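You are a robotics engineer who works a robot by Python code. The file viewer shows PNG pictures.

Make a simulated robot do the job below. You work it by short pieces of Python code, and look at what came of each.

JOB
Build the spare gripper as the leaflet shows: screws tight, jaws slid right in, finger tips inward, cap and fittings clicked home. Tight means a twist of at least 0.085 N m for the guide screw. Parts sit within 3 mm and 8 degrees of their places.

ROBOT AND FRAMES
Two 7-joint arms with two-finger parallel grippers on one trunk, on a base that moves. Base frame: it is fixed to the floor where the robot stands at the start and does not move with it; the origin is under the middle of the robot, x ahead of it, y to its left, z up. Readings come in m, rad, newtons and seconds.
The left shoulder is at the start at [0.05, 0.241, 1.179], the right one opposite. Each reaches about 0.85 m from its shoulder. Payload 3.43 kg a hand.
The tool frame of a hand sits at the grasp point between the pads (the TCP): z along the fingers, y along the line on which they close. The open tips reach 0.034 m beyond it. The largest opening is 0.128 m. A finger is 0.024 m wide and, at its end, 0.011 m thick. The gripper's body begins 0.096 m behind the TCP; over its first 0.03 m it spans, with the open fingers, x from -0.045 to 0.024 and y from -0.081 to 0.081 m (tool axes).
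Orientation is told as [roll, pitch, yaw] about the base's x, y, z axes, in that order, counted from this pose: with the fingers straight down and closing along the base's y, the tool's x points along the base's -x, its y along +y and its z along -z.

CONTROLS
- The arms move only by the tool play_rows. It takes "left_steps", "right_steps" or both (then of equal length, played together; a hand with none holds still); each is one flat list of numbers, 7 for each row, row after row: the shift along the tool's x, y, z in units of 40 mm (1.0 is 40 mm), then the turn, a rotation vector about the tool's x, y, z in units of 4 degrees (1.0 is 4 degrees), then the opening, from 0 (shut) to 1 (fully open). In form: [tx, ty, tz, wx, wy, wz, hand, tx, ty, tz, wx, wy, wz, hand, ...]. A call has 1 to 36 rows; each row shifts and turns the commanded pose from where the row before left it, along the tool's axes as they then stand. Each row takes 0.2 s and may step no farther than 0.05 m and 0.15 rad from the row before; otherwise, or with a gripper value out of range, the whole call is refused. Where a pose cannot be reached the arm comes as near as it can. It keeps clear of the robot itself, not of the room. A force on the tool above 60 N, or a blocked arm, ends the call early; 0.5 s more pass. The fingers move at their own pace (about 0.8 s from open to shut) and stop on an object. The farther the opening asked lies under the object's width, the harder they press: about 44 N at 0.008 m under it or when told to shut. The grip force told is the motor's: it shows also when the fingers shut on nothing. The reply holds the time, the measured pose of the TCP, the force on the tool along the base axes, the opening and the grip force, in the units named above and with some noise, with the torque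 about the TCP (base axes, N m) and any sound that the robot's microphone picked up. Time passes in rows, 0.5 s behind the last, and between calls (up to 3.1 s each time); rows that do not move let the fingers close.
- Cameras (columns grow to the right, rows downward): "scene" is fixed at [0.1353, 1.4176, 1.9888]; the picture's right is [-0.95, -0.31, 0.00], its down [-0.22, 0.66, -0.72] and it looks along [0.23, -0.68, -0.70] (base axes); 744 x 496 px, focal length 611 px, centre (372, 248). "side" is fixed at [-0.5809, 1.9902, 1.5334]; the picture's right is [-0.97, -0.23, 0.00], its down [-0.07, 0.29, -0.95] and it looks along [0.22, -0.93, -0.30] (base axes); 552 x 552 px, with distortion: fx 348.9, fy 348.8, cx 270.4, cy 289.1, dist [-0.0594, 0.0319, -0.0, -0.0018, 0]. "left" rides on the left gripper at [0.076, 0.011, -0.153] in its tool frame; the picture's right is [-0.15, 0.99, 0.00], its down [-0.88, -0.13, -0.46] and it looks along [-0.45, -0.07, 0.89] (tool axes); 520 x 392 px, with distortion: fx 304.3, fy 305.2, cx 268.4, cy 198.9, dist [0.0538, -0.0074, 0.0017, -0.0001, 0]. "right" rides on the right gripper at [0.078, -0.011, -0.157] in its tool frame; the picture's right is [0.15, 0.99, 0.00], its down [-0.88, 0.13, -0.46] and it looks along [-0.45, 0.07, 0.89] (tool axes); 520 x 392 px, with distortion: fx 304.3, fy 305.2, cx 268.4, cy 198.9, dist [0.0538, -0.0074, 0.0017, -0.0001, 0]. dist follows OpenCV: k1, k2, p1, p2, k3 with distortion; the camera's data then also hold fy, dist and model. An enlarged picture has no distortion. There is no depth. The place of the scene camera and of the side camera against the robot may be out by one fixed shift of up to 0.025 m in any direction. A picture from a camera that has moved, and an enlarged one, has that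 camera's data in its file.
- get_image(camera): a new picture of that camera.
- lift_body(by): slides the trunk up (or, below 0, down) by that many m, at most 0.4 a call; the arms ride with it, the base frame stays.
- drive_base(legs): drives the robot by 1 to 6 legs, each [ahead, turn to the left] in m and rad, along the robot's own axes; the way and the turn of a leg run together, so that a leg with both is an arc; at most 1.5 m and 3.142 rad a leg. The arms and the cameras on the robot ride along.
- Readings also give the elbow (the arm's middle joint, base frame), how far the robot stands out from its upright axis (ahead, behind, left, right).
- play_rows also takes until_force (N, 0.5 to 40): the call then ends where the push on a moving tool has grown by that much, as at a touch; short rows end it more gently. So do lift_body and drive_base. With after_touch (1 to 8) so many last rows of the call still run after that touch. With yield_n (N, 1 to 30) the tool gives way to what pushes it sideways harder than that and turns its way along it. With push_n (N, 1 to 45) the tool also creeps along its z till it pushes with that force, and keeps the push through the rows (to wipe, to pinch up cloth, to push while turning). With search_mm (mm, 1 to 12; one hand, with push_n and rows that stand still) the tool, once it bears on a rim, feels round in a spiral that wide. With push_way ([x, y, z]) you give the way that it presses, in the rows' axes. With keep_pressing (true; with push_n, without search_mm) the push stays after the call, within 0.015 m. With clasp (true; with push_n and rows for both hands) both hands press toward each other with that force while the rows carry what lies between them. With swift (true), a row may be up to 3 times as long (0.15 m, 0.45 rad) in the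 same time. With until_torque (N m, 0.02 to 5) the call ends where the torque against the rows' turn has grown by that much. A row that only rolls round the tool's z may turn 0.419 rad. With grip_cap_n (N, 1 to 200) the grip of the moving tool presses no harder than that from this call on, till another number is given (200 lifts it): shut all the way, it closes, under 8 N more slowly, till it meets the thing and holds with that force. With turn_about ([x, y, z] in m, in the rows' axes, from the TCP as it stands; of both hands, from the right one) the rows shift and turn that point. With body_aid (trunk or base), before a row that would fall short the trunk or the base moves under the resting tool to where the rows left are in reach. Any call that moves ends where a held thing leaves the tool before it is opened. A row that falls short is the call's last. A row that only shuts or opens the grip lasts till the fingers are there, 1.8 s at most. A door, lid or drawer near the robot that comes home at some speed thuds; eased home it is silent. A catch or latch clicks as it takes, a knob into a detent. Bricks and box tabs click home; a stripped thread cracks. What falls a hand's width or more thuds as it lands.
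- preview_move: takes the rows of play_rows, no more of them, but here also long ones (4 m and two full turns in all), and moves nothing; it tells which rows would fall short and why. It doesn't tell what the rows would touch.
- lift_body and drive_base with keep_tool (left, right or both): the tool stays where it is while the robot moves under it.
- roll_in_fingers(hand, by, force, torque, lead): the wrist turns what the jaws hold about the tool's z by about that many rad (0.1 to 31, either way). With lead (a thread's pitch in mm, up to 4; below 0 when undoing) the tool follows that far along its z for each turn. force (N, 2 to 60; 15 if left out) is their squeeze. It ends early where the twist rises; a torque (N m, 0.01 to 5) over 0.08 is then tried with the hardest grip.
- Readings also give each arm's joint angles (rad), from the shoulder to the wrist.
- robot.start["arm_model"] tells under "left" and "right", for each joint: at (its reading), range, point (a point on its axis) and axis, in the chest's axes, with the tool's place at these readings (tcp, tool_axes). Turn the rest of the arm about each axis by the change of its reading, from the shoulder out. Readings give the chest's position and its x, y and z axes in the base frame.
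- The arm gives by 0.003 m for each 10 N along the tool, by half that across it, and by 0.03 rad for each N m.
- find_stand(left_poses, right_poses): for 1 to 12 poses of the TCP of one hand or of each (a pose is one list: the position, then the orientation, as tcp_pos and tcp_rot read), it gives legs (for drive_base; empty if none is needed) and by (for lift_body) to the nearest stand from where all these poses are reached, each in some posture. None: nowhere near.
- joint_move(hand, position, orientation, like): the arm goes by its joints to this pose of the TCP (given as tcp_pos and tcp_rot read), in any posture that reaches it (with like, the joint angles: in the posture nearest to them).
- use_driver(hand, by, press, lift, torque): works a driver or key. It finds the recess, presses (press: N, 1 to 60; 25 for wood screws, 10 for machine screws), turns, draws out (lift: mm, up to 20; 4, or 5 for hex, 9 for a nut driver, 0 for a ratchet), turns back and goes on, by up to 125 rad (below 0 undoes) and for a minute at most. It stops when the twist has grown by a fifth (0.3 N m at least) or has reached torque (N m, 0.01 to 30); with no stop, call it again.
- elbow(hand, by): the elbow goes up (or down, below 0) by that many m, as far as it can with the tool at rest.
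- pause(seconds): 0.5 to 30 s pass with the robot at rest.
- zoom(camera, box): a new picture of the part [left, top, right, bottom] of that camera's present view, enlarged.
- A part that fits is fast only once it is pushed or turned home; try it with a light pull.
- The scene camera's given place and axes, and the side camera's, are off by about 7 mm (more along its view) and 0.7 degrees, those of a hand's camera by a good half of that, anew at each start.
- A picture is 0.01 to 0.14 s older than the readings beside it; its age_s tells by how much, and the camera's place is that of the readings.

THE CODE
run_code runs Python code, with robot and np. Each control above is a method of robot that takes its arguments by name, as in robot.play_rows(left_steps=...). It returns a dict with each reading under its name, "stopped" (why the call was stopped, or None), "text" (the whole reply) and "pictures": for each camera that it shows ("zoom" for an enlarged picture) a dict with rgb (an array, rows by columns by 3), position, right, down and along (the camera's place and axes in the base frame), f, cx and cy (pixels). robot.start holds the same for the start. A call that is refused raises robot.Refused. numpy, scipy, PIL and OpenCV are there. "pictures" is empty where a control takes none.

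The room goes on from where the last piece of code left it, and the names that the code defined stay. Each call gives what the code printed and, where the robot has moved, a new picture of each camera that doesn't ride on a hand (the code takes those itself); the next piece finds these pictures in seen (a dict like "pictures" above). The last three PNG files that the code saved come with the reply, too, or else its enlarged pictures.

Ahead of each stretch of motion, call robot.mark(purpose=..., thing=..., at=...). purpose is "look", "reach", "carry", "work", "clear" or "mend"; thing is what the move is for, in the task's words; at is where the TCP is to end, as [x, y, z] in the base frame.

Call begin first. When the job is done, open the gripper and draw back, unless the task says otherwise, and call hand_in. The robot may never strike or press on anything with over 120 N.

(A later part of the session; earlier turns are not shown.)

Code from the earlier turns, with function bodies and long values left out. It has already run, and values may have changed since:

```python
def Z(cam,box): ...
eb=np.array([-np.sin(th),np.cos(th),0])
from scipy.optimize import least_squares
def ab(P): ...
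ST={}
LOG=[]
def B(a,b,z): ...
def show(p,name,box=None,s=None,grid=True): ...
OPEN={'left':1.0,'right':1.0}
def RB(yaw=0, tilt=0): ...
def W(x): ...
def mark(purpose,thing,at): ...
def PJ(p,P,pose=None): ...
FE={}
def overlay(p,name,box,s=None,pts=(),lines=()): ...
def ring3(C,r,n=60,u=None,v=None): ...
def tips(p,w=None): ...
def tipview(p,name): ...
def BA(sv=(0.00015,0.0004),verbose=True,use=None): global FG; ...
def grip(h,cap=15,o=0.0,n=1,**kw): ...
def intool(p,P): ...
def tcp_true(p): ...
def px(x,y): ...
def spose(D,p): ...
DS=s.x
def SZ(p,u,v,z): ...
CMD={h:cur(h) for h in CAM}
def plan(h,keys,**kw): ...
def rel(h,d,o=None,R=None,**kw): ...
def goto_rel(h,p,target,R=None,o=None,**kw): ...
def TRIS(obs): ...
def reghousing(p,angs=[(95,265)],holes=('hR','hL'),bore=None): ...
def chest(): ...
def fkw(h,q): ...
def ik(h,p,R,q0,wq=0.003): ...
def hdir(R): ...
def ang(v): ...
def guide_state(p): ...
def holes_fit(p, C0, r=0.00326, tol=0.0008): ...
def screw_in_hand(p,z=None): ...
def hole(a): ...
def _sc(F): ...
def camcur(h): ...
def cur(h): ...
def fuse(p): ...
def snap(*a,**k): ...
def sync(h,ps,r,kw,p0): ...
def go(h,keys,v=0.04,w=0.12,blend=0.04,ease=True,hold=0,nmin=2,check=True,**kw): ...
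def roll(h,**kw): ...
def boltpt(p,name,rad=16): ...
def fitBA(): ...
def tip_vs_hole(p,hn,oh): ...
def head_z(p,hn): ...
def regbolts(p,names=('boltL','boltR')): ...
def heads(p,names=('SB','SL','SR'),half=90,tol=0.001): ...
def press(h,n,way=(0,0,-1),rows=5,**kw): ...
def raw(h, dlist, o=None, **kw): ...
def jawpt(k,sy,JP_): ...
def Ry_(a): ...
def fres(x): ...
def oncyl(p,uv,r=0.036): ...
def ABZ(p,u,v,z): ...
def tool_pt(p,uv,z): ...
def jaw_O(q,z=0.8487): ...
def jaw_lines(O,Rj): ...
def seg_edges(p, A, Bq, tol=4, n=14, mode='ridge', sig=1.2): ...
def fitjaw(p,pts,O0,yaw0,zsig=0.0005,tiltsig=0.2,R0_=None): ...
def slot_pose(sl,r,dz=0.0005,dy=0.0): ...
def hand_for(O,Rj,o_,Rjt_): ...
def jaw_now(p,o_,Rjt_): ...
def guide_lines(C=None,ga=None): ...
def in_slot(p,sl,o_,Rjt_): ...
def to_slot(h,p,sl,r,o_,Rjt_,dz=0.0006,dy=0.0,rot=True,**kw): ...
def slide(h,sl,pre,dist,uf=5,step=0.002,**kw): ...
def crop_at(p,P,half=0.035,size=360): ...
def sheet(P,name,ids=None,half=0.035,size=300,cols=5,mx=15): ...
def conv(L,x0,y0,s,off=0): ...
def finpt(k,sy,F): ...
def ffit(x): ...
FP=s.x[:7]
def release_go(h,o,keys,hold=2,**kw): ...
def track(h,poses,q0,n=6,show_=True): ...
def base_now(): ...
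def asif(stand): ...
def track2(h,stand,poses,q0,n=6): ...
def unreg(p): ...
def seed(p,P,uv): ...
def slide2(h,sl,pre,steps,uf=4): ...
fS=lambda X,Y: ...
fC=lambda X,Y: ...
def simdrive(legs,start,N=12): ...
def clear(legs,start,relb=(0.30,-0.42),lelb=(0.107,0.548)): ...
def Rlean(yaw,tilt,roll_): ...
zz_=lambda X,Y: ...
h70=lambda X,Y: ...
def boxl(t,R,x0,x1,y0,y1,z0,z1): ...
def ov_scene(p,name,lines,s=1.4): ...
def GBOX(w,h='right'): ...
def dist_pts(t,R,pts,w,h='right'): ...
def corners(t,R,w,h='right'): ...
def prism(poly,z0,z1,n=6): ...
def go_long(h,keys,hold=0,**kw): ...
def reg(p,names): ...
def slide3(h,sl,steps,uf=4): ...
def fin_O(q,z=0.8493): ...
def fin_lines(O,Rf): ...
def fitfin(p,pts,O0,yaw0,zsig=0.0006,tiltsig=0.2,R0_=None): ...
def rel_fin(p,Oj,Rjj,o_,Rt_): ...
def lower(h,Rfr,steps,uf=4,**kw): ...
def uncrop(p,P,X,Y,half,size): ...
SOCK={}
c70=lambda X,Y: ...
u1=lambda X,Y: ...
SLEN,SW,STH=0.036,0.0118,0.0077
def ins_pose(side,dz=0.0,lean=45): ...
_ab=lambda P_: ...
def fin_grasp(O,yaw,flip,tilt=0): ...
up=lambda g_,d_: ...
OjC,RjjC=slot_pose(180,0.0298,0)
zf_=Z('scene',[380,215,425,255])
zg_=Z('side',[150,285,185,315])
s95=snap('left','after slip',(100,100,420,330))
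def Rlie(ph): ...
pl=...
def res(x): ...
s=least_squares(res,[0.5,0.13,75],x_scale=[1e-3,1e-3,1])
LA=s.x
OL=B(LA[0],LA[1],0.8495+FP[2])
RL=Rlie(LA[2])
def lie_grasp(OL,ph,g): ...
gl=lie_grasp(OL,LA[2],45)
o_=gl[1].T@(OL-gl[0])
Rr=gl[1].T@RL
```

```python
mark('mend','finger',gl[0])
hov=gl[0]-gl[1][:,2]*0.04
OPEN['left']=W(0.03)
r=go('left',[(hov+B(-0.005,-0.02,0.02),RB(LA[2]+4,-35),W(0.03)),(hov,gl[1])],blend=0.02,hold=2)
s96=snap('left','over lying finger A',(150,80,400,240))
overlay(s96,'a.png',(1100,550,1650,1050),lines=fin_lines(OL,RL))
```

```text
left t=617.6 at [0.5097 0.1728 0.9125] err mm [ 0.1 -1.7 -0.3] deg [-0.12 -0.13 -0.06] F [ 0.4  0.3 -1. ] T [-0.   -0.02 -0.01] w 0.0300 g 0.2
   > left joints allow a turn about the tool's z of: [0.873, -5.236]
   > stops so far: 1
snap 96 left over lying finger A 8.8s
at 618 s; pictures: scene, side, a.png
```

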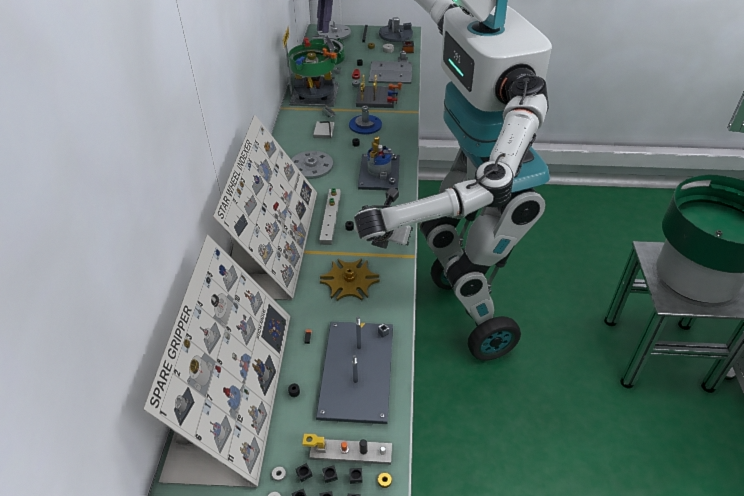

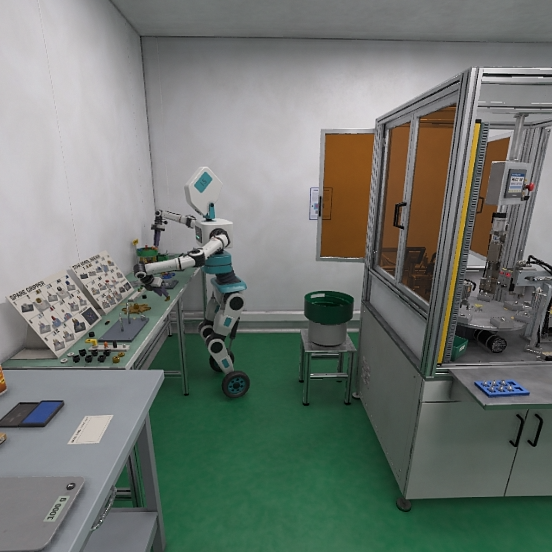

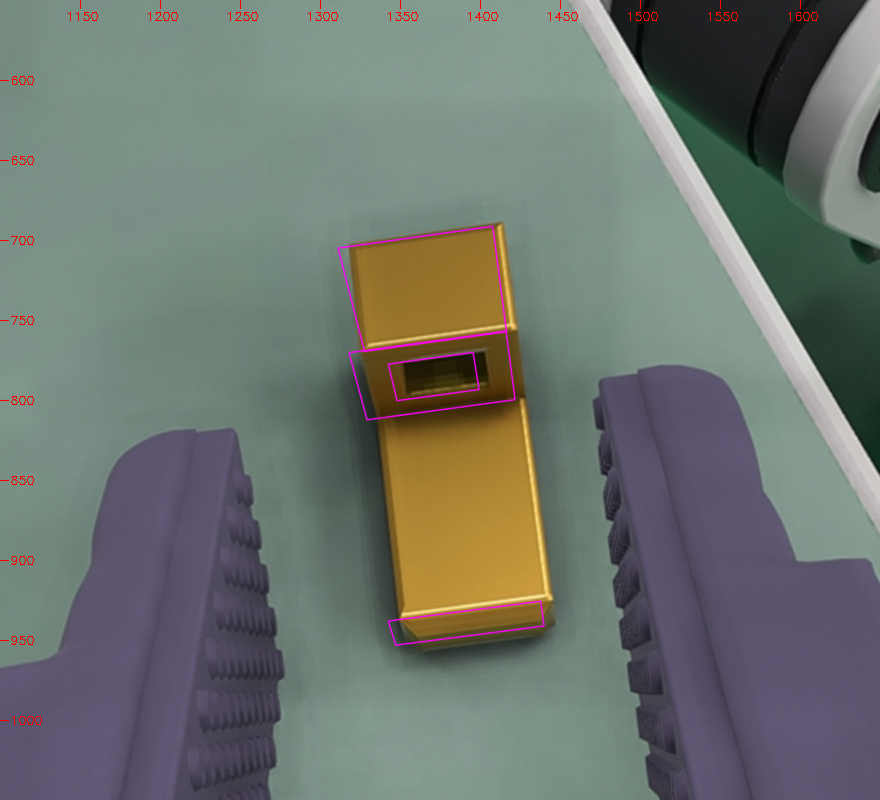

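```python
p96=conv([('ob',-1,349,245),('ob',1,503,222),('ot',-1,362,348),('ot',1,517,327),('u0',-1,398,617),('u0',1,553,597),('mt',1,526,398)],1100,550,1.6)
OL,RL=fitfin(s96,p96,OL,0,R0_=RL,zsig=0.0006,tiltsig=1.0);phL=ang(RL[:,2]);print(phL);RL=Rlie(phL)
gl=lie_grasp(OL,phL,45)
r=goto_rel('left',s96,gl[0],R=gl[1],v=0.014,until_force=3,hold=0)
r=grip('left',cap=45,o=0.0,n=2)
s97=snap('left','lying finger gripped',(200,110,340,240))
overlay(s97,'a.png',(1220,700,1560,1150),lines=fin_lines(OL,RL))
```

```text
O [0.4875 0.1144 0.8644] yaw 55.05 tilt [-0.16 -0.77] res [ 0.2 -0.3  0.5  0.4 -1.   0.2  0.4 -0.4  0.9  0.3 -0.6  0.3 -0.3 -0.5]
71.03522034589847
left t=619.7 at [0.4996 0.1481 0.8838] err mm [ 0.5 -1.4 -1. ] deg [-0.09  0.07 -0.14] F [-0.7  0.5  0. ] T [-0.02  0.    0.05] w 0.0300 g 0.1
   > left joints allow a turn about the tool's z of: [0.873, -5.236]
   > stops so far: 1
left t=620.7 at [0.4997 0.1476 0.8837] F [ 0.7  0.8 -0.5] T [ 0.    0.   -0.03] w 0.0149 g 44.0
   > left joints allow a turn about the tool's z of: [0.873, -5.236]
   > stops so far: 1
snap 97 left lying finger gripped 4.5s
at 621 s; pictures: scene, side, a.png
```

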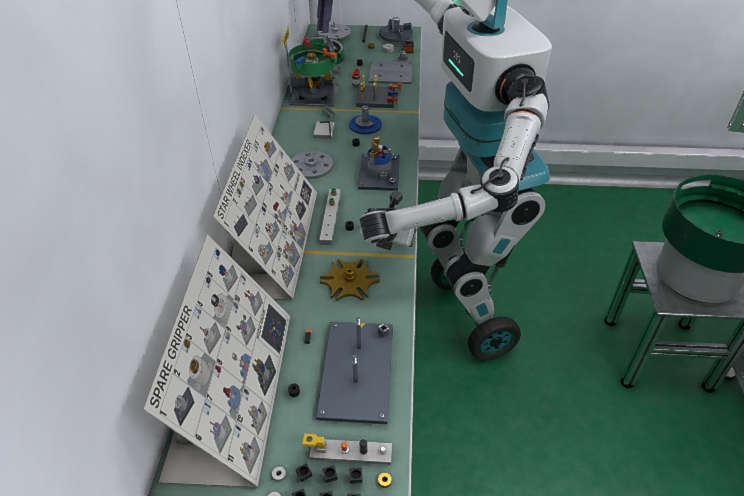

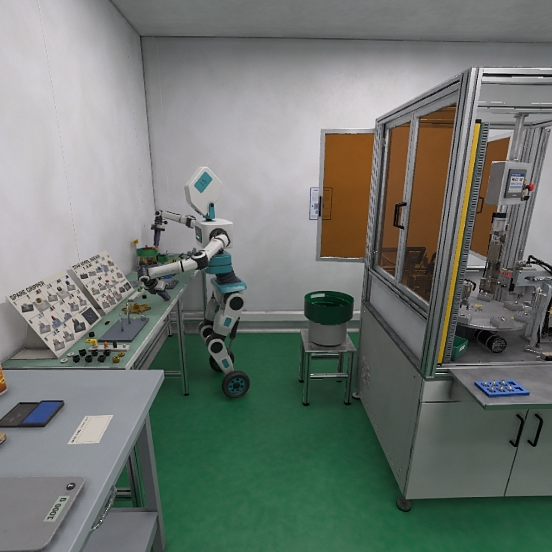

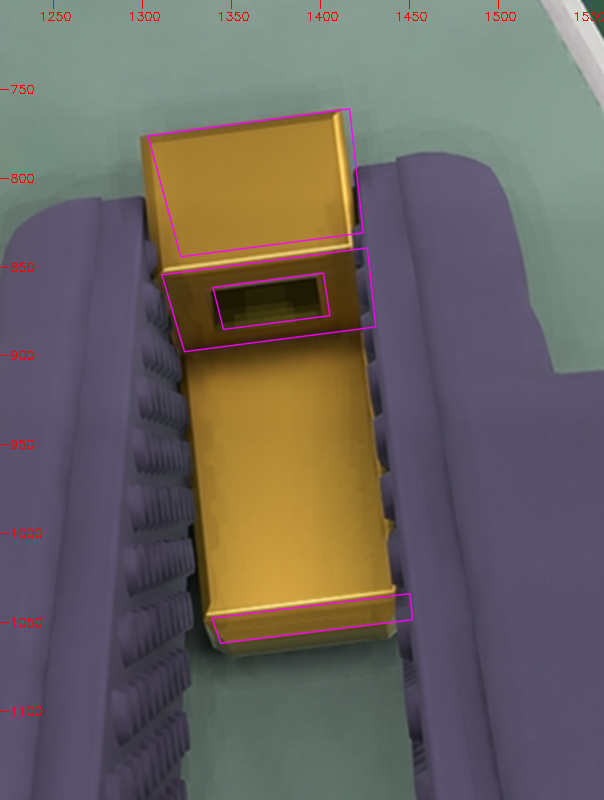

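```python
t_,R_=tcp_true(s97);o_=R_.T@(OL-t_);o_[1]=0;Rr=R_.T@RL
OS=B(0.605,0.025,0.8495);yw=-8
st_=hand_for(OS,Ry_(yw),o_,Rr)
p0,Rc=CMD['left']
mark('mend','finger',st_[0])
mid=hand_for(B(0.555,0.07,0.895),RB(30,0)@Rr,o_,Rr)
r=go('left',[(p0+[0,0,0.03],Rc),mid,up(st_,0.02),up(st_,0.007)],v=0.025,w=0.11,blend=0.03,hold=1)
assert not r['stopped']
r=lower('left',Ry_(yw),[2,1.5]+[1.0]*7,uf=3)
s98=snap('left','finger A stood up',(200,110,340,240))
overlay(s98,'a.png',(1220,700,1560,1150),lines=fin_lines(*jaw_now(s98,o_,Rr)))
print(ab(jaw_now(s98,o_,Rr)[0]))
show(Z('scene',[340,180,390,220]),'c.png',s=1.4)
```

```text
left t=626.1 at [0.5865 0.0278 0.8916] err mm [ 0.6  0.3 -0.3] deg [-0.03  0.16 -0.21] F [-0.2  0.4 -1.1] T [-0.    0.03  0.03] w 0.0149 g 44.3
   > left joints allow a turn about the tool's z of: [1.396, -6.283]
   > stops so far: 1
left t=628.3 at [0.5872 0.0273 0.8842] F [0.2 0.6 0.7] T [0.   0.   0.01] w 0.0149 g 44.1
   > left joints allow a turn about the tool's z of: [1.396, -6.283]
   > stops so far: 1
   > stopped in row 9 (left hand): the force on the tool changed by as much as was asked; the commanded pose now lies on the row's line, as far along as the tool got
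   STOPPED stopped in row 9 (left hand): the force on the tool changed by as much as was asked; the commanded pose now lies on the row's line, as far along as the tool got
moved mm [ 0.7 -0.4 -7.4] mean force None
frame: moved [ 0.7 -0.3 -7.4] F [0.2 0.6 0.7] T [0.   0.   0.01]
snap 98 left finger A stood up 4.1s
[0.6062 0.0247 0.8488]
at 628 s; pictures: scene, side, a.png, c.png
```

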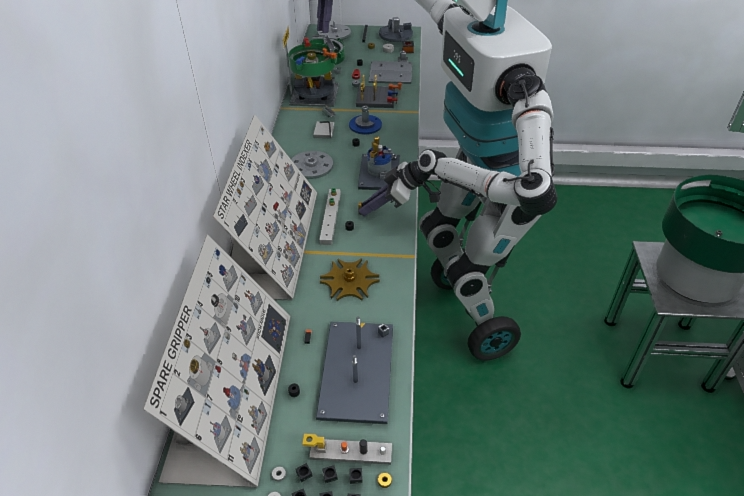

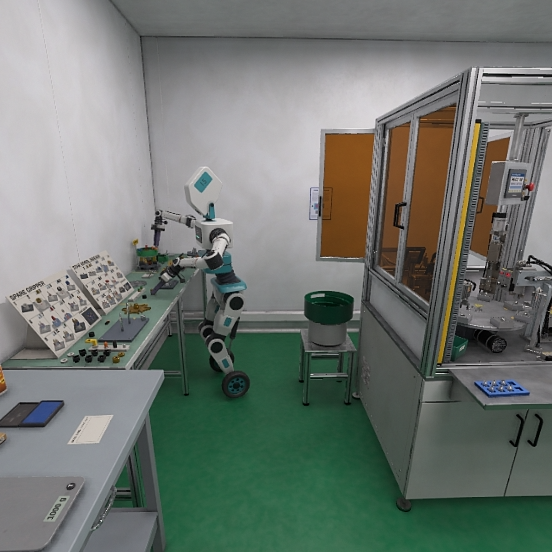

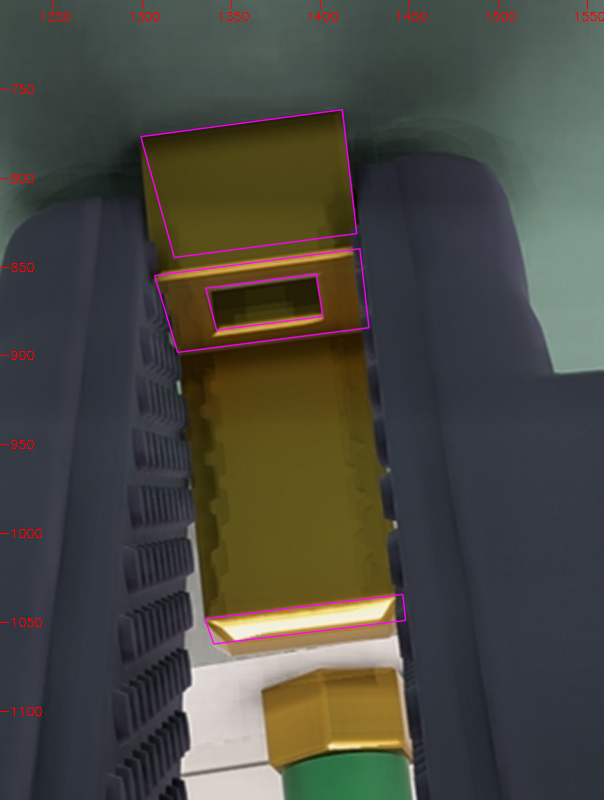

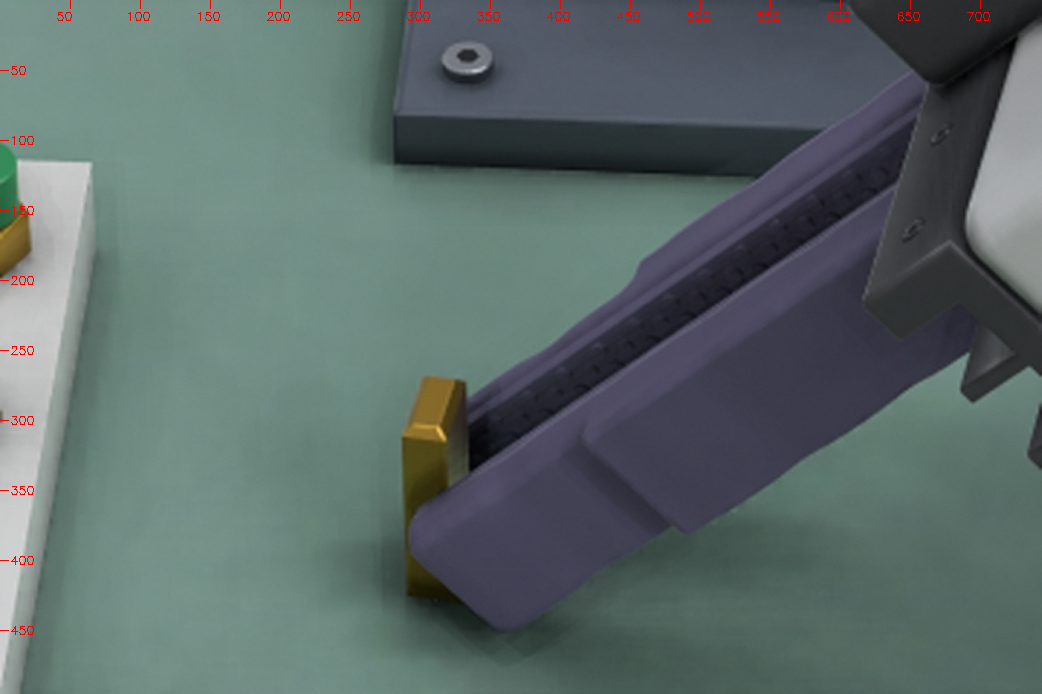

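```python
OS2=jaw_now(s98,o_,Rr)[0];OS2[2]=0.8495
g2=fin_grasp(OS2,yw,False);g2=(g2[0]+Ry_(yw)@[0.001,0,0.002],g2[1])
Rm_=RB(yw,22);tipm=OS2+Ry_(yw)@[0.006,0,0.012]
mark('mend','finger',g2[0])
r=release_go('left',W(0.026),[(tipm-Rm_[:,2]*0.034,Rm_),g2],hold=2,w=0.12,blend=0.01)
s99=snap('left','regrip check',(200,110,340,230))
overlay(s99,'a.png',(1200,700,1560,1120),lines=fin_lines(OS2,Ry_(yw)))
```

```text
left t=631.2 at [0.6119 0.0244 0.8921] err mm [-0.7  0.6  0.6] deg [-0.19 -0.16 -0.16] F [-0.9  0.4  0.8] T [-0.02  0.    0.01] w 0.0258 g 0.0
   > left joints allow a turn about the tool's z of: [0.349, -5.76]
   > stops so far: 1
snap 99 left regrip check 4.3s
at 631 s; pictures: scene, side, a.png
```

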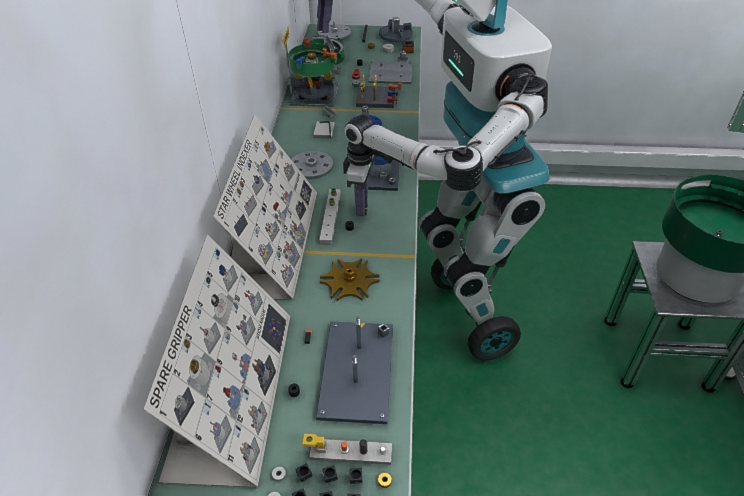

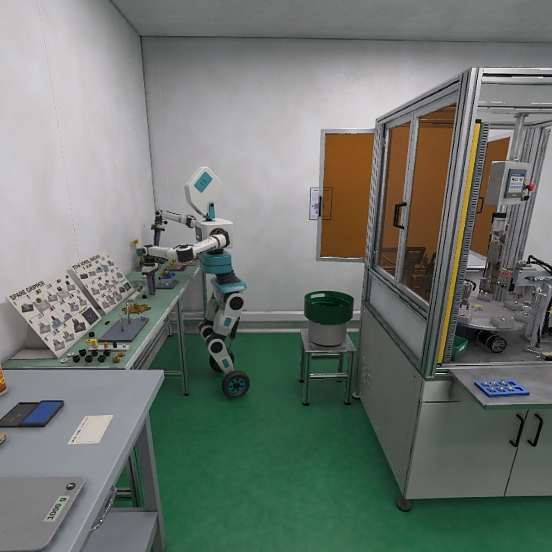

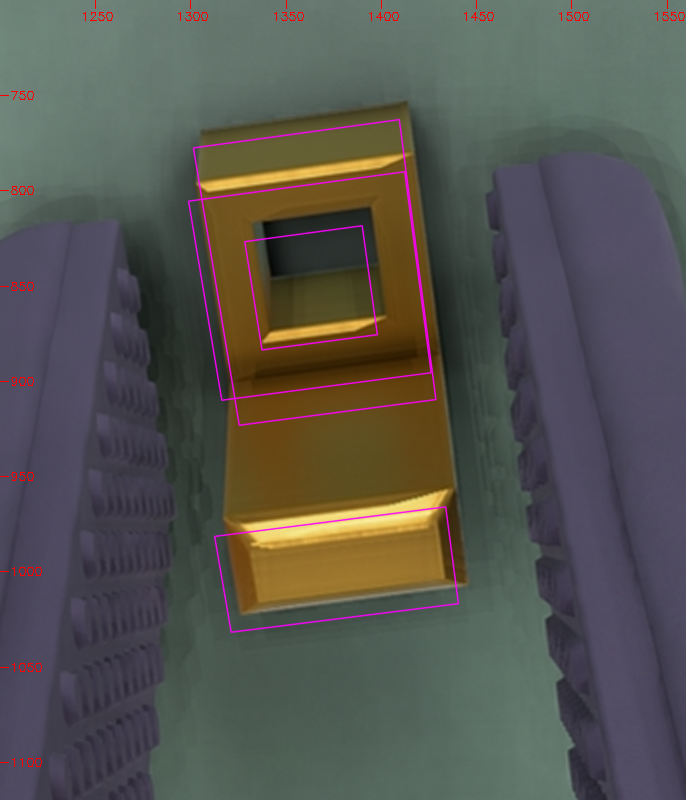

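```python
r=grip('left',cap=45,o=0.0,n=2)
s100=snap('left','finger A regripped',(200,110,340,230))
show(s100,'a.png',(1270,730,1490,1050))
```

```text
left t=632.0 at [0.6118 0.0245 0.8918] F [ 0.7 -0.1  1.3] T [-0.   -0.04  0.03] w 0.0147 g 43.3
   > left joints allow a turn about the tool's z of: [0.349, -5.76]
   > stops so far: 1
snap 100 left finger A regripped 4.4s
at 632 s; pictures: scene, side, a.png
```

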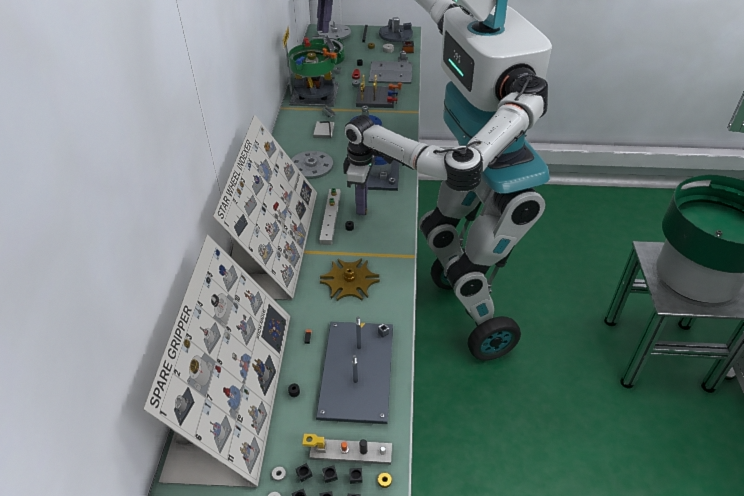

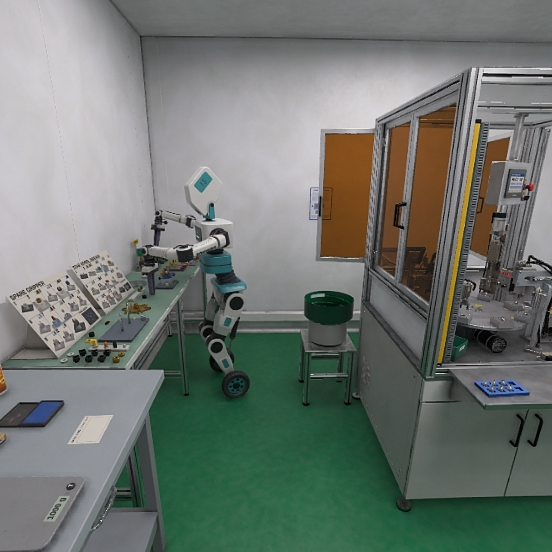

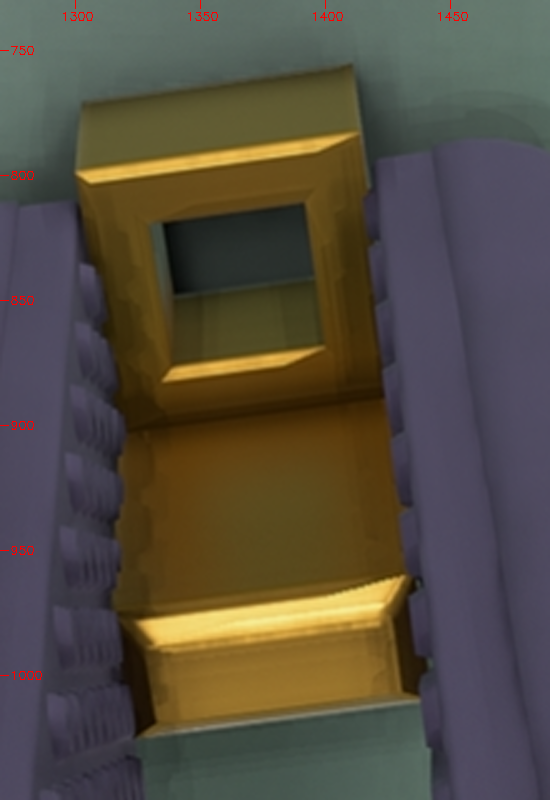

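```python
p100=conv([('ob',-1,82,102),('ob',1,352,64),('ot',-1,75,173),('ot',1,362,131),('ho',-1,151,224),('ho',1,306,202),('hi',-1,171,368),('hi',1,325,347)],1270,730,2.5)
O93,R93=fitfin(s100,p100,OS2,yw,zsig=0.0005)
t_,R_=tcp_true(s100);ofA=R_.T@(O93-t_);RfA_=R_.T@R93;print(np.round(ofA*1000,2))
tp,Rh=hand_for(OjC+[0,0,0.037],RjjC,ofA,RfA_)
p0,Rc=CMD['left']
mark('carry','finger',tp-[0,0,0.017])
r=go('left',[(p0+B(-0.01,0,0.09),Rc),(B(0.535,-0.10,1.02),Rh),(tp+B(-0.008,0,0.022),Rh),(tp,Rh)],v=0.03,blend=0.035,hold=4)
assert not r['stopped']
s101=snap('left','finger A over stub',(150,60,400,240))
On,Rn_=jaw_now(s101,ofA,RfA_)
overlay(s101,'a.png',(1050,550,1750,1150),lines=fin_lines(On,Rn_)[:1]+jaw_lines(OjC,RjjC)+[ring3(FE[n][:3],FE[n][3]) for n in ('SB','SL','SR')])
```

```text
O [0.605  0.0254 0.8496] yaw -7.84 tilt [-0.07  0.  ] res [-0.1  0.   0.4 -0.1  0.3 -0.7 -0.5  0.2 -0.4  0.2 -0.5  0.4  0.8 -0.2  0.  -0. ]
[ 6.92  0.01 42.18]
left t=635.5 at [ 0.5502 -0.1698  0.9922] err mm [-0.2 -2.3  1.6] deg [-0.13  0.09  0.18] F [ 0.1 -0.8  0.4] T [-0.01  0.01 -0.01] w 0.0147 g 44.0
   > left joints allow a turn about the tool's z of: [1.047, -4.887]
   > stops so far: 1
snap 101 left finger A over stub 9.0s
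at 636 s; pictures: scene, side, a.png
```

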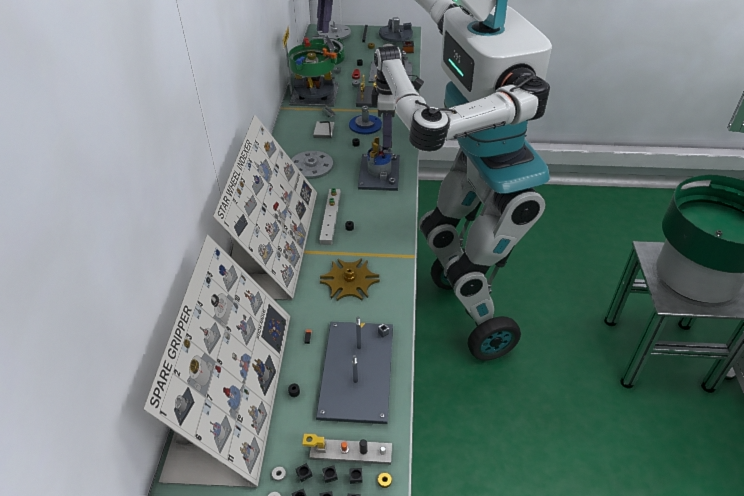

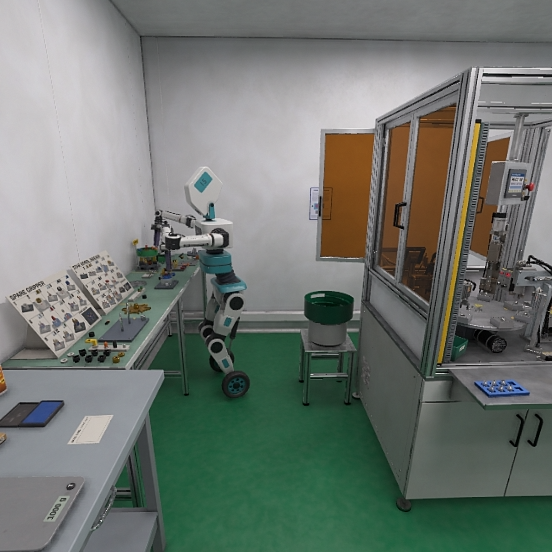

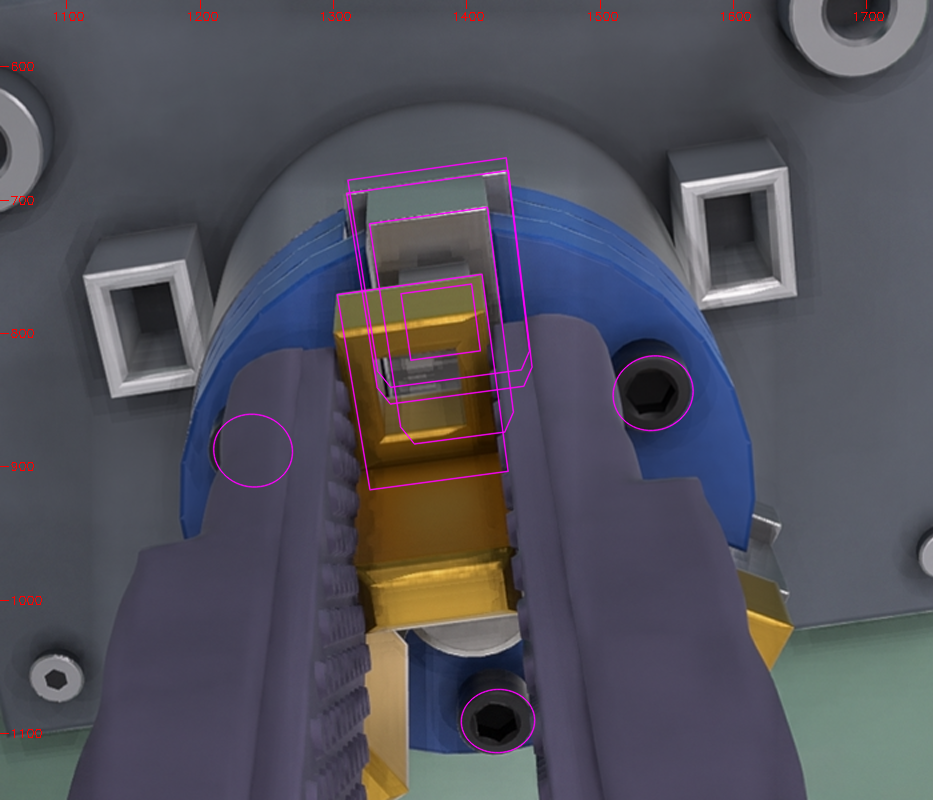

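```python
Oj=OjC+B(-0.0001,-0.0003,0)
On,Rn_=rel_fin(s101,Oj,RjjC,ofA,RfA_)
q=RjjC.T@(On-Oj)*1000;cx,cy=-q[0]*0.9,-q[1]*0.75
r=lower('left',RjjC,[(cx*0.6,cy*0.6,-2.5),(cx*0.4,cy*0.4,-2.5),2]+[1.0]*4+[2]*3+[0.8]*6,uf=4)
s102=snap('left','finger A down',(150,60,400,240))
On,Rn_=rel_fin(s102,Oj,RjjC,ofA,RfA_)
show(s102,'a.png',(1150,620,1650,1100))
show(Z('scene',[350,130,410,175]),'c.png',s=1.4)
```

```text
finger rel. jaw mm [-0.15 -2.12 38.6 ] above stub top 8.6 rot [-0.13  0.08  0.18]
left t=637.8 at [ 0.5512 -0.1664  0.9822] F [ 0.2  0.4 -1.3] T [-0.02 -0.01 -0.03] w 0.0147 g 43.9
   > left joints allow a turn about the tool's z of: [1.047, -4.887]
   > stops so far: 1
   > stopped in row 9 (left hand): the force on the tool changed by as much as was asked; the commanded pose now lies on the row's line, as far along as the tool got
   STOPPED stopped in row 9 (left hand): the force on the tool changed by as much as was asked; the commanded pose now lies on the row's line, as far along as the tool got
moved mm [  1.1   3.3 -10. ] mean force None
frame: moved [  1.    3.3 -10. ] F [ 0.2  0.4 -1.3] T [-0.02 -0.01 -0.03]
snap 102 left finger A down 9.1s
finger rel. jaw mm [ 0.82  1.32 28.64] above stub top -1.4 rot [0.02 0.15 0.17]
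at 638 s; pictures: scene, side, a.png, c.png
```

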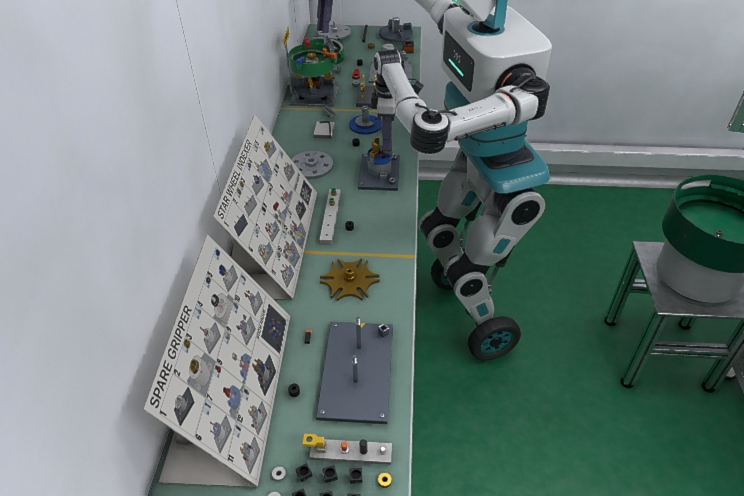

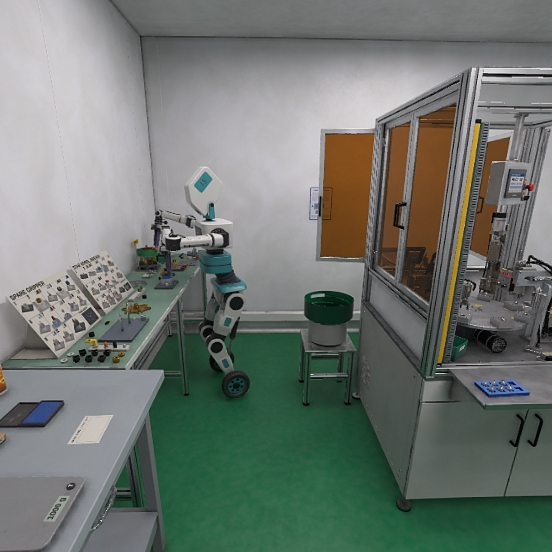

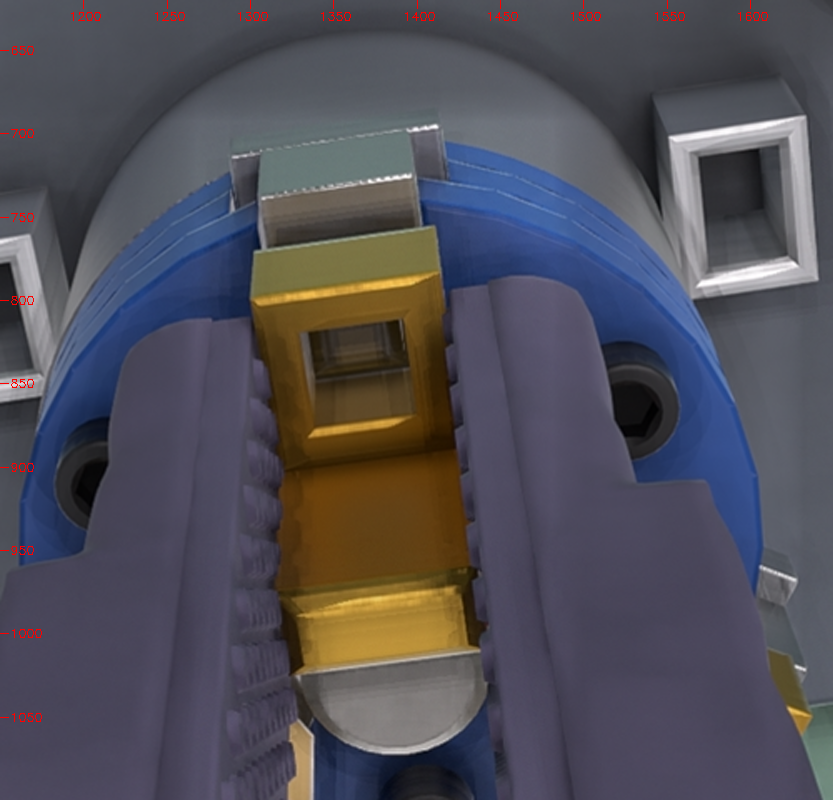

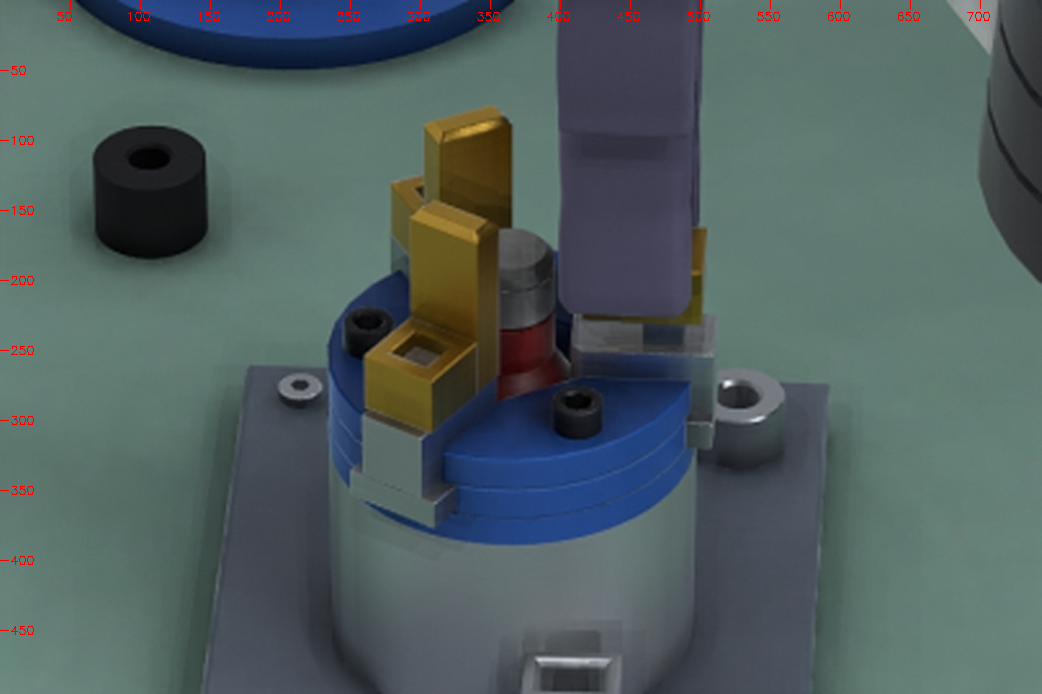

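```python
pj=conv([('bo',-1,258,197),('bo',1,415,174),('fo',-1,231,157),('fo',1,443,124)],1150,620,800/480)
Oj,Rjj=fitjaw(s102,pj,OjC,-0.8,zsig=0.0003)
On,Rn_=rel_fin(s102,Oj,RjjC,ofA,RfA_)
q=RjjC.T@(On-Oj)*1000;cx,cy=-q[0]*0.8,-q[1]*0.9
r=lower('left',RjjC,[(cx*0.6,cy*0.6,0),(cx*0.4,cy*0.4,-0.2),0.6,0.8,1,1.5,2,2]+[0.8]*6,uf=5)
s103=snap('left','finger A down',(150,60,400,240))
On,Rn_=rel_fin(s103,Oj,RjjC,ofA,RfA_)
show(s103,'a.png',(1150,620,1650,1100))
show(Z('scene',[350,130,410,175]),'c.png',s=1.4)
```

```text
O [ 0.5442 -0.1667  0.9116] yaw -0.09 tilt [ 0.02 -0.  ] res [ 1.3  0.1 -1.1 -0.   0.7 -0.4 -0.9  0.2]
finger rel. jaw mm [ 0.14  0.3  28.47] above stub top -1.5 rot [0.02 0.15 0.17]
left t=640.8 at [ 0.5499 -0.1669  0.9745] F [0.2 0.9 1.1] T [0.03 0.02 0.  ] w 0.0147 g 43.9
   > left joints allow a turn about the tool's z of: [1.047, -4.887]
   > stops so far: 1
   > stopped in row 13 (left hand): the force on the tool changed by as much as was asked; the commanded pose now lies on the row's line, as far along as the tool got
   STOPPED stopped in row 13 (left hand): the force on the tool changed by as much as was asked; the commanded pose now lies on the row's line, as far along as the tool got
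moved mm [-1.4 -0.5 -7.7] mean force None
frame: moved [-1.4 -0.5 -7.7] F [0.2 0.9 1.1] T [0.03 0.02 0.  ]
snap 103 left finger A down 7.7s
finger rel. jaw mm [-1.21 -0.22 20.73] above stub top -9.3 rot [-0.01  0.13  0.13]
at 641 s; pictures: scene, side, a.png, c.png
```

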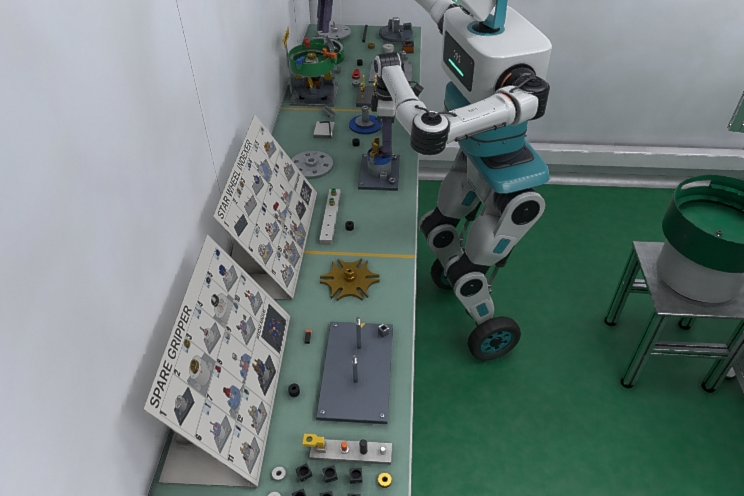

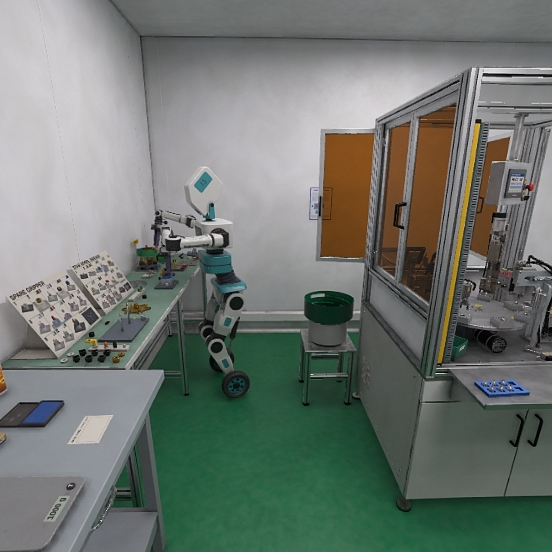

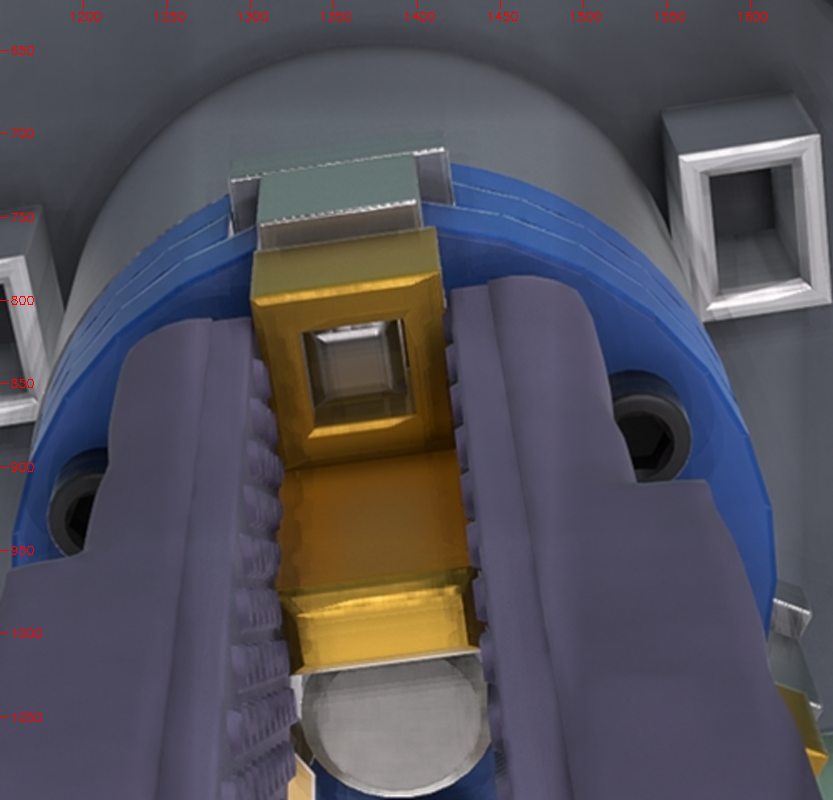

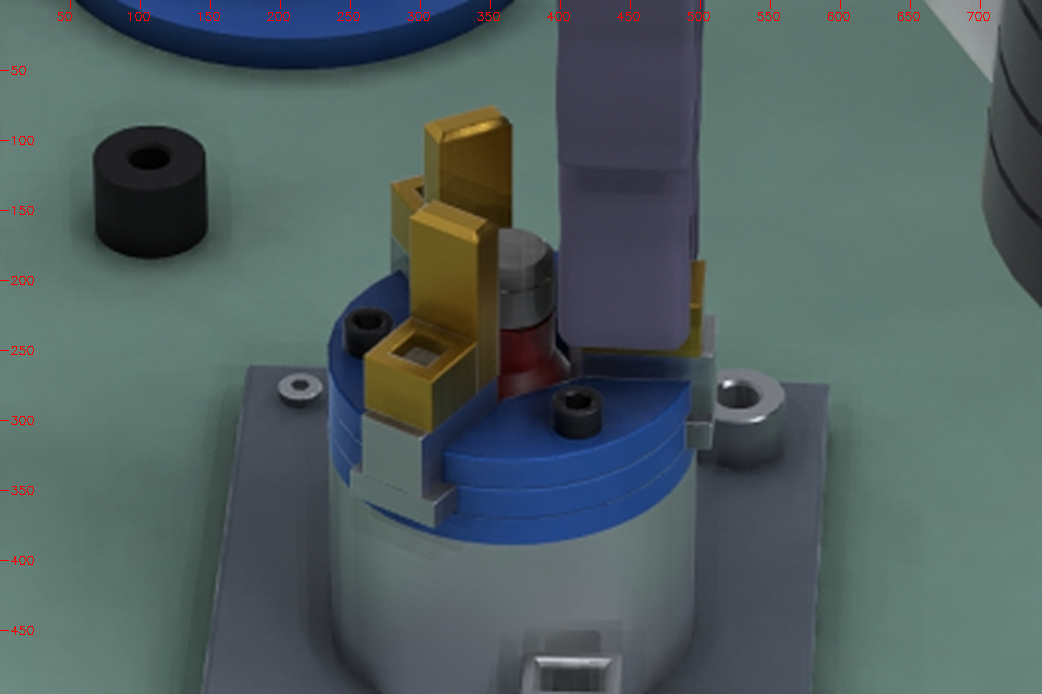

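```python
S1=B(0.7025,0.4611,0.8495+STH/2);PH1=-88.3
def sens_grasp(S_,ph,cam_up,g=45,xg=-0.0005):
    # S_: centre of the orange end face; xg: place of the tip's centre along the sensor
    R_=RB(ph,-g) if cam_up else RB(ph+180,g)
    tip=S_+Ry_(ph)@[xg,0,0];tip[2]=0.8495+0.012*np.sin(np.radians(g))
    return tip-R_[:,2]*0.034,R_
def sens_frame(ph): return Ry_(ph)
def sock_pose(side,dz=0.0):
    S_=SOCK[side];sg=-1 if side=='R' else 1
    x=np.array([0,0,1.]);z=sg*eb;R_=np.stack([x,np.cross(z,x),z],1)
    return B(S_[0],S_[1],0.861+SLEN+dz),R_
for hd_ in (3,):
  for cam_up,ph in ((True,PH1),(False,PH1)):
    g_=sens_grasp(S1,ph,cam_up,xg=-0.012);o_=g_[1].T@(S1-g_[0]);Rr=g_[1].T@Ry_(ph)
    i1=hand_for(*sock_pose('L',0.03),o_,Rr);i2=hand_for(*sock_pose('L'),o_,Rr)
    mids=[('mid',B(0.56,0.2,1.03),RB(-45,-20) if cam_up else RB(50,15))]
    print('cam_up',cam_up)
    track2('left',(0.2236,-0.3098,hd_),mids+[('hover',g_[0]-g_[1][:,2]*0.04,g_[1]),('pick',*g_),('up',B(0.62,0.25,1.0),RB(-88,0) if cam_up else RB(92,0)),('hover',*i1),('ins',*i2),('f2',B(0.699,0.011,0.905),RB(90,0)),('portL',B(0.5317,-0.1054,0.92),RB(90,0)),('portR',B(0.5316,-0.23,0.92),RB(90,0))],ST['left_joint angles'],n=6)
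```

```text
cam_up True
mid        [ 2.34  1.2  -2.32  2.04 -1.57  1.88 -2.95] e 0.0964 elbow [0.35 0.22 1.26] wrist [0.59 0.05 1.23]
hover      [ 1.55  1.   -2.52  1.27 -2.81  1.06 -2.95] e 0.1844 elbow [0.42 0.2  1.16] wrist [0.61 0.21 0.93]
pick       [ 1.44  0.98 -2.52  1.07 -2.81  0.85 -2.95] e 0.1744 elbow [0.43 0.19 1.14] wrist [0.61 0.25 0.91]
up         [ 2.23  1.11 -2.52  2.21 -2.14  1.51 -2.95] e 0.2221 elbow [0.37 0.21 1.26] wrist [0.56 0.01 1.13]
hover      [ 2.08  1.13 -2.52  2.46 -2.16  0.46 -2.95] e 0.1045 elbow [0.38 0.22 1.23] wrist [ 0.48 -0.03  1.1 ]
ins        [ 1.96  1.17 -2.52  2.44 -2.3   0.42 -2.95] e 0.0980 elbow [0.37 0.22 1.21] wrist [ 0.48 -0.02  1.07]
f2         [ 1.87  0.85 -2.12  1.64 -1.38  1.25 -0.93] e 0.0000 elbow [0.46 0.17 1.23] wrist [0.7  0.01 1.14]
portL      [ 1.98  0.85 -2.11  2.34 -1.53  1.23 -0.22] e 0.0000 elbow [0.45 0.17 1.26] wrist [ 0.53 -0.11  1.16]
portR      [ 1.9   0.39 -1.97  2.18 -1.46  1.18  0.08] e 0.0000 elbow [0.54 0.05 1.27] wrist [ 0.53 -0.23  1.16]
cam_up False
mid        [ 1.64  1.63 -1.36  2.06 -1.7   1.73 -1.94] e 0.0000 elbow [0.24 0.24 1.18] wrist [0.52 0.15 1.26]
hover      [ 1.37  1.03 -1.59  0.96 -2.35  1.35 -1.48] e 0.0000 elbow [0.42 0.2  1.14] wrist [0.71 0.25 1.08]
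pick       [ 1.31  0.97 -1.59  0.76 -2.32  1.21 -1.54] e 0.0000 elbow [0.43 0.19 1.13] wrist [0.71 0.28 1.05]
up         [ 1.53  1.37 -1.34  1.46 -1.6   1.76 -1.51] e 0.0000 elbow [0.32 0.24 1.18] wrist [0.62 0.25 1.24]
hover      [ 1.24  1.39 -1.46  2.11 -1.01  0.99 -1.17] e 0.0000 elbow [0.32 0.24 1.16] wrist [0.56 0.07 1.11]
ins        [ 1.18  1.37 -1.5   2.08 -1.04  0.93 -1.23] e 0.0000 elbow [0.32 0.24 1.15] wrist [0.56 0.07 1.08]
f2         [ 1.51  0.92 -1.61  1.63 -1.61  1.49 -0.91] e 0.0000 elbow [0.45 0.18 1.17] wrist [0.7  0.01 1.14]
portL      [ 1.52  0.94 -1.61  2.34 -1.65  1.54 -0.22] e 0.0000 elbow [0.45 0.18 1.17] wrist [ 0.53 -0.11  1.16]
portR      [ 1.51  0.47 -1.6   2.18 -1.64  1.56  0.09] e 0.0000 elbow [0.54 0.07 1.16] wrist [ 0.53 -0.23  1.16]
at 641 s; pictures: none, as the robot has not moved
```

```python
p0,Rc=CMD['left']
mark('clear','finger',p0+[0,0,0.045])
r=release_go('left',W(0.024),[(p0+[0,0,0.045],Rc,W(0.024))],hold=0,v=0.03)
s104=snap('left','above finger A',(150,60,400,240))
keys=[(B(0.52,-0.05,1.045),RB(30,5),W(0.02)),(B(0.47,0.23,1.03),RB(90,15))]
track('left',[(k_[0],k_[1]) for k_ in keys],ST['left_joint angles'])
mark('reach','sensor',keys[-1][0])
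r=go('left',keys)
show(s104,'a.png',(1050,500,1750,1100))
show(Z('scene',[350,130,410,175]),'c.png',s=1.4)
```

```text
left t=642.7 at [ 0.5508 -0.1671  1.0197] err mm [ 0.9 -0.1  0.2] deg [-0.01  0.08  0.06] F [-0.5  0.1 -0.1] T [ 0.04 -0.01 -0.04] w 0.0239 g 0.0
   > left joints allow a turn about the tool's z of: [1.047, -5.76]
   > stops so far: 1
snap 104 left above finger A 6.7s
[ 1.69  0.68 -1.34  2.12 -1.42  1.78 -1.54] e 0.0000 elbow [0.3521 0.1916 1.2134] wrist [ 0.5021 -0.0603  1.2801]
[ 1.67  1.26 -1.42  1.93 -1.72  1.86 -1.31] e 0.0000 elbow [0.1861 0.2431 1.1925] wrist [0.47   0.1689 1.2579]
left t=646.9 at [0.4689 0.2313 1.0294] err mm [-1.1  1.3 -0.6] deg [-0.29 -0.23  0.19] F [ 0.2 -0.9  0.4] T [ 0.02 -0.    0.02] w 0.0207 g 0.0
   > left joints allow a turn about the tool's z of: [1.571, -4.189]
   > stops so far: 1
at 647 s; pictures: scene, side, a.png, c.png
```

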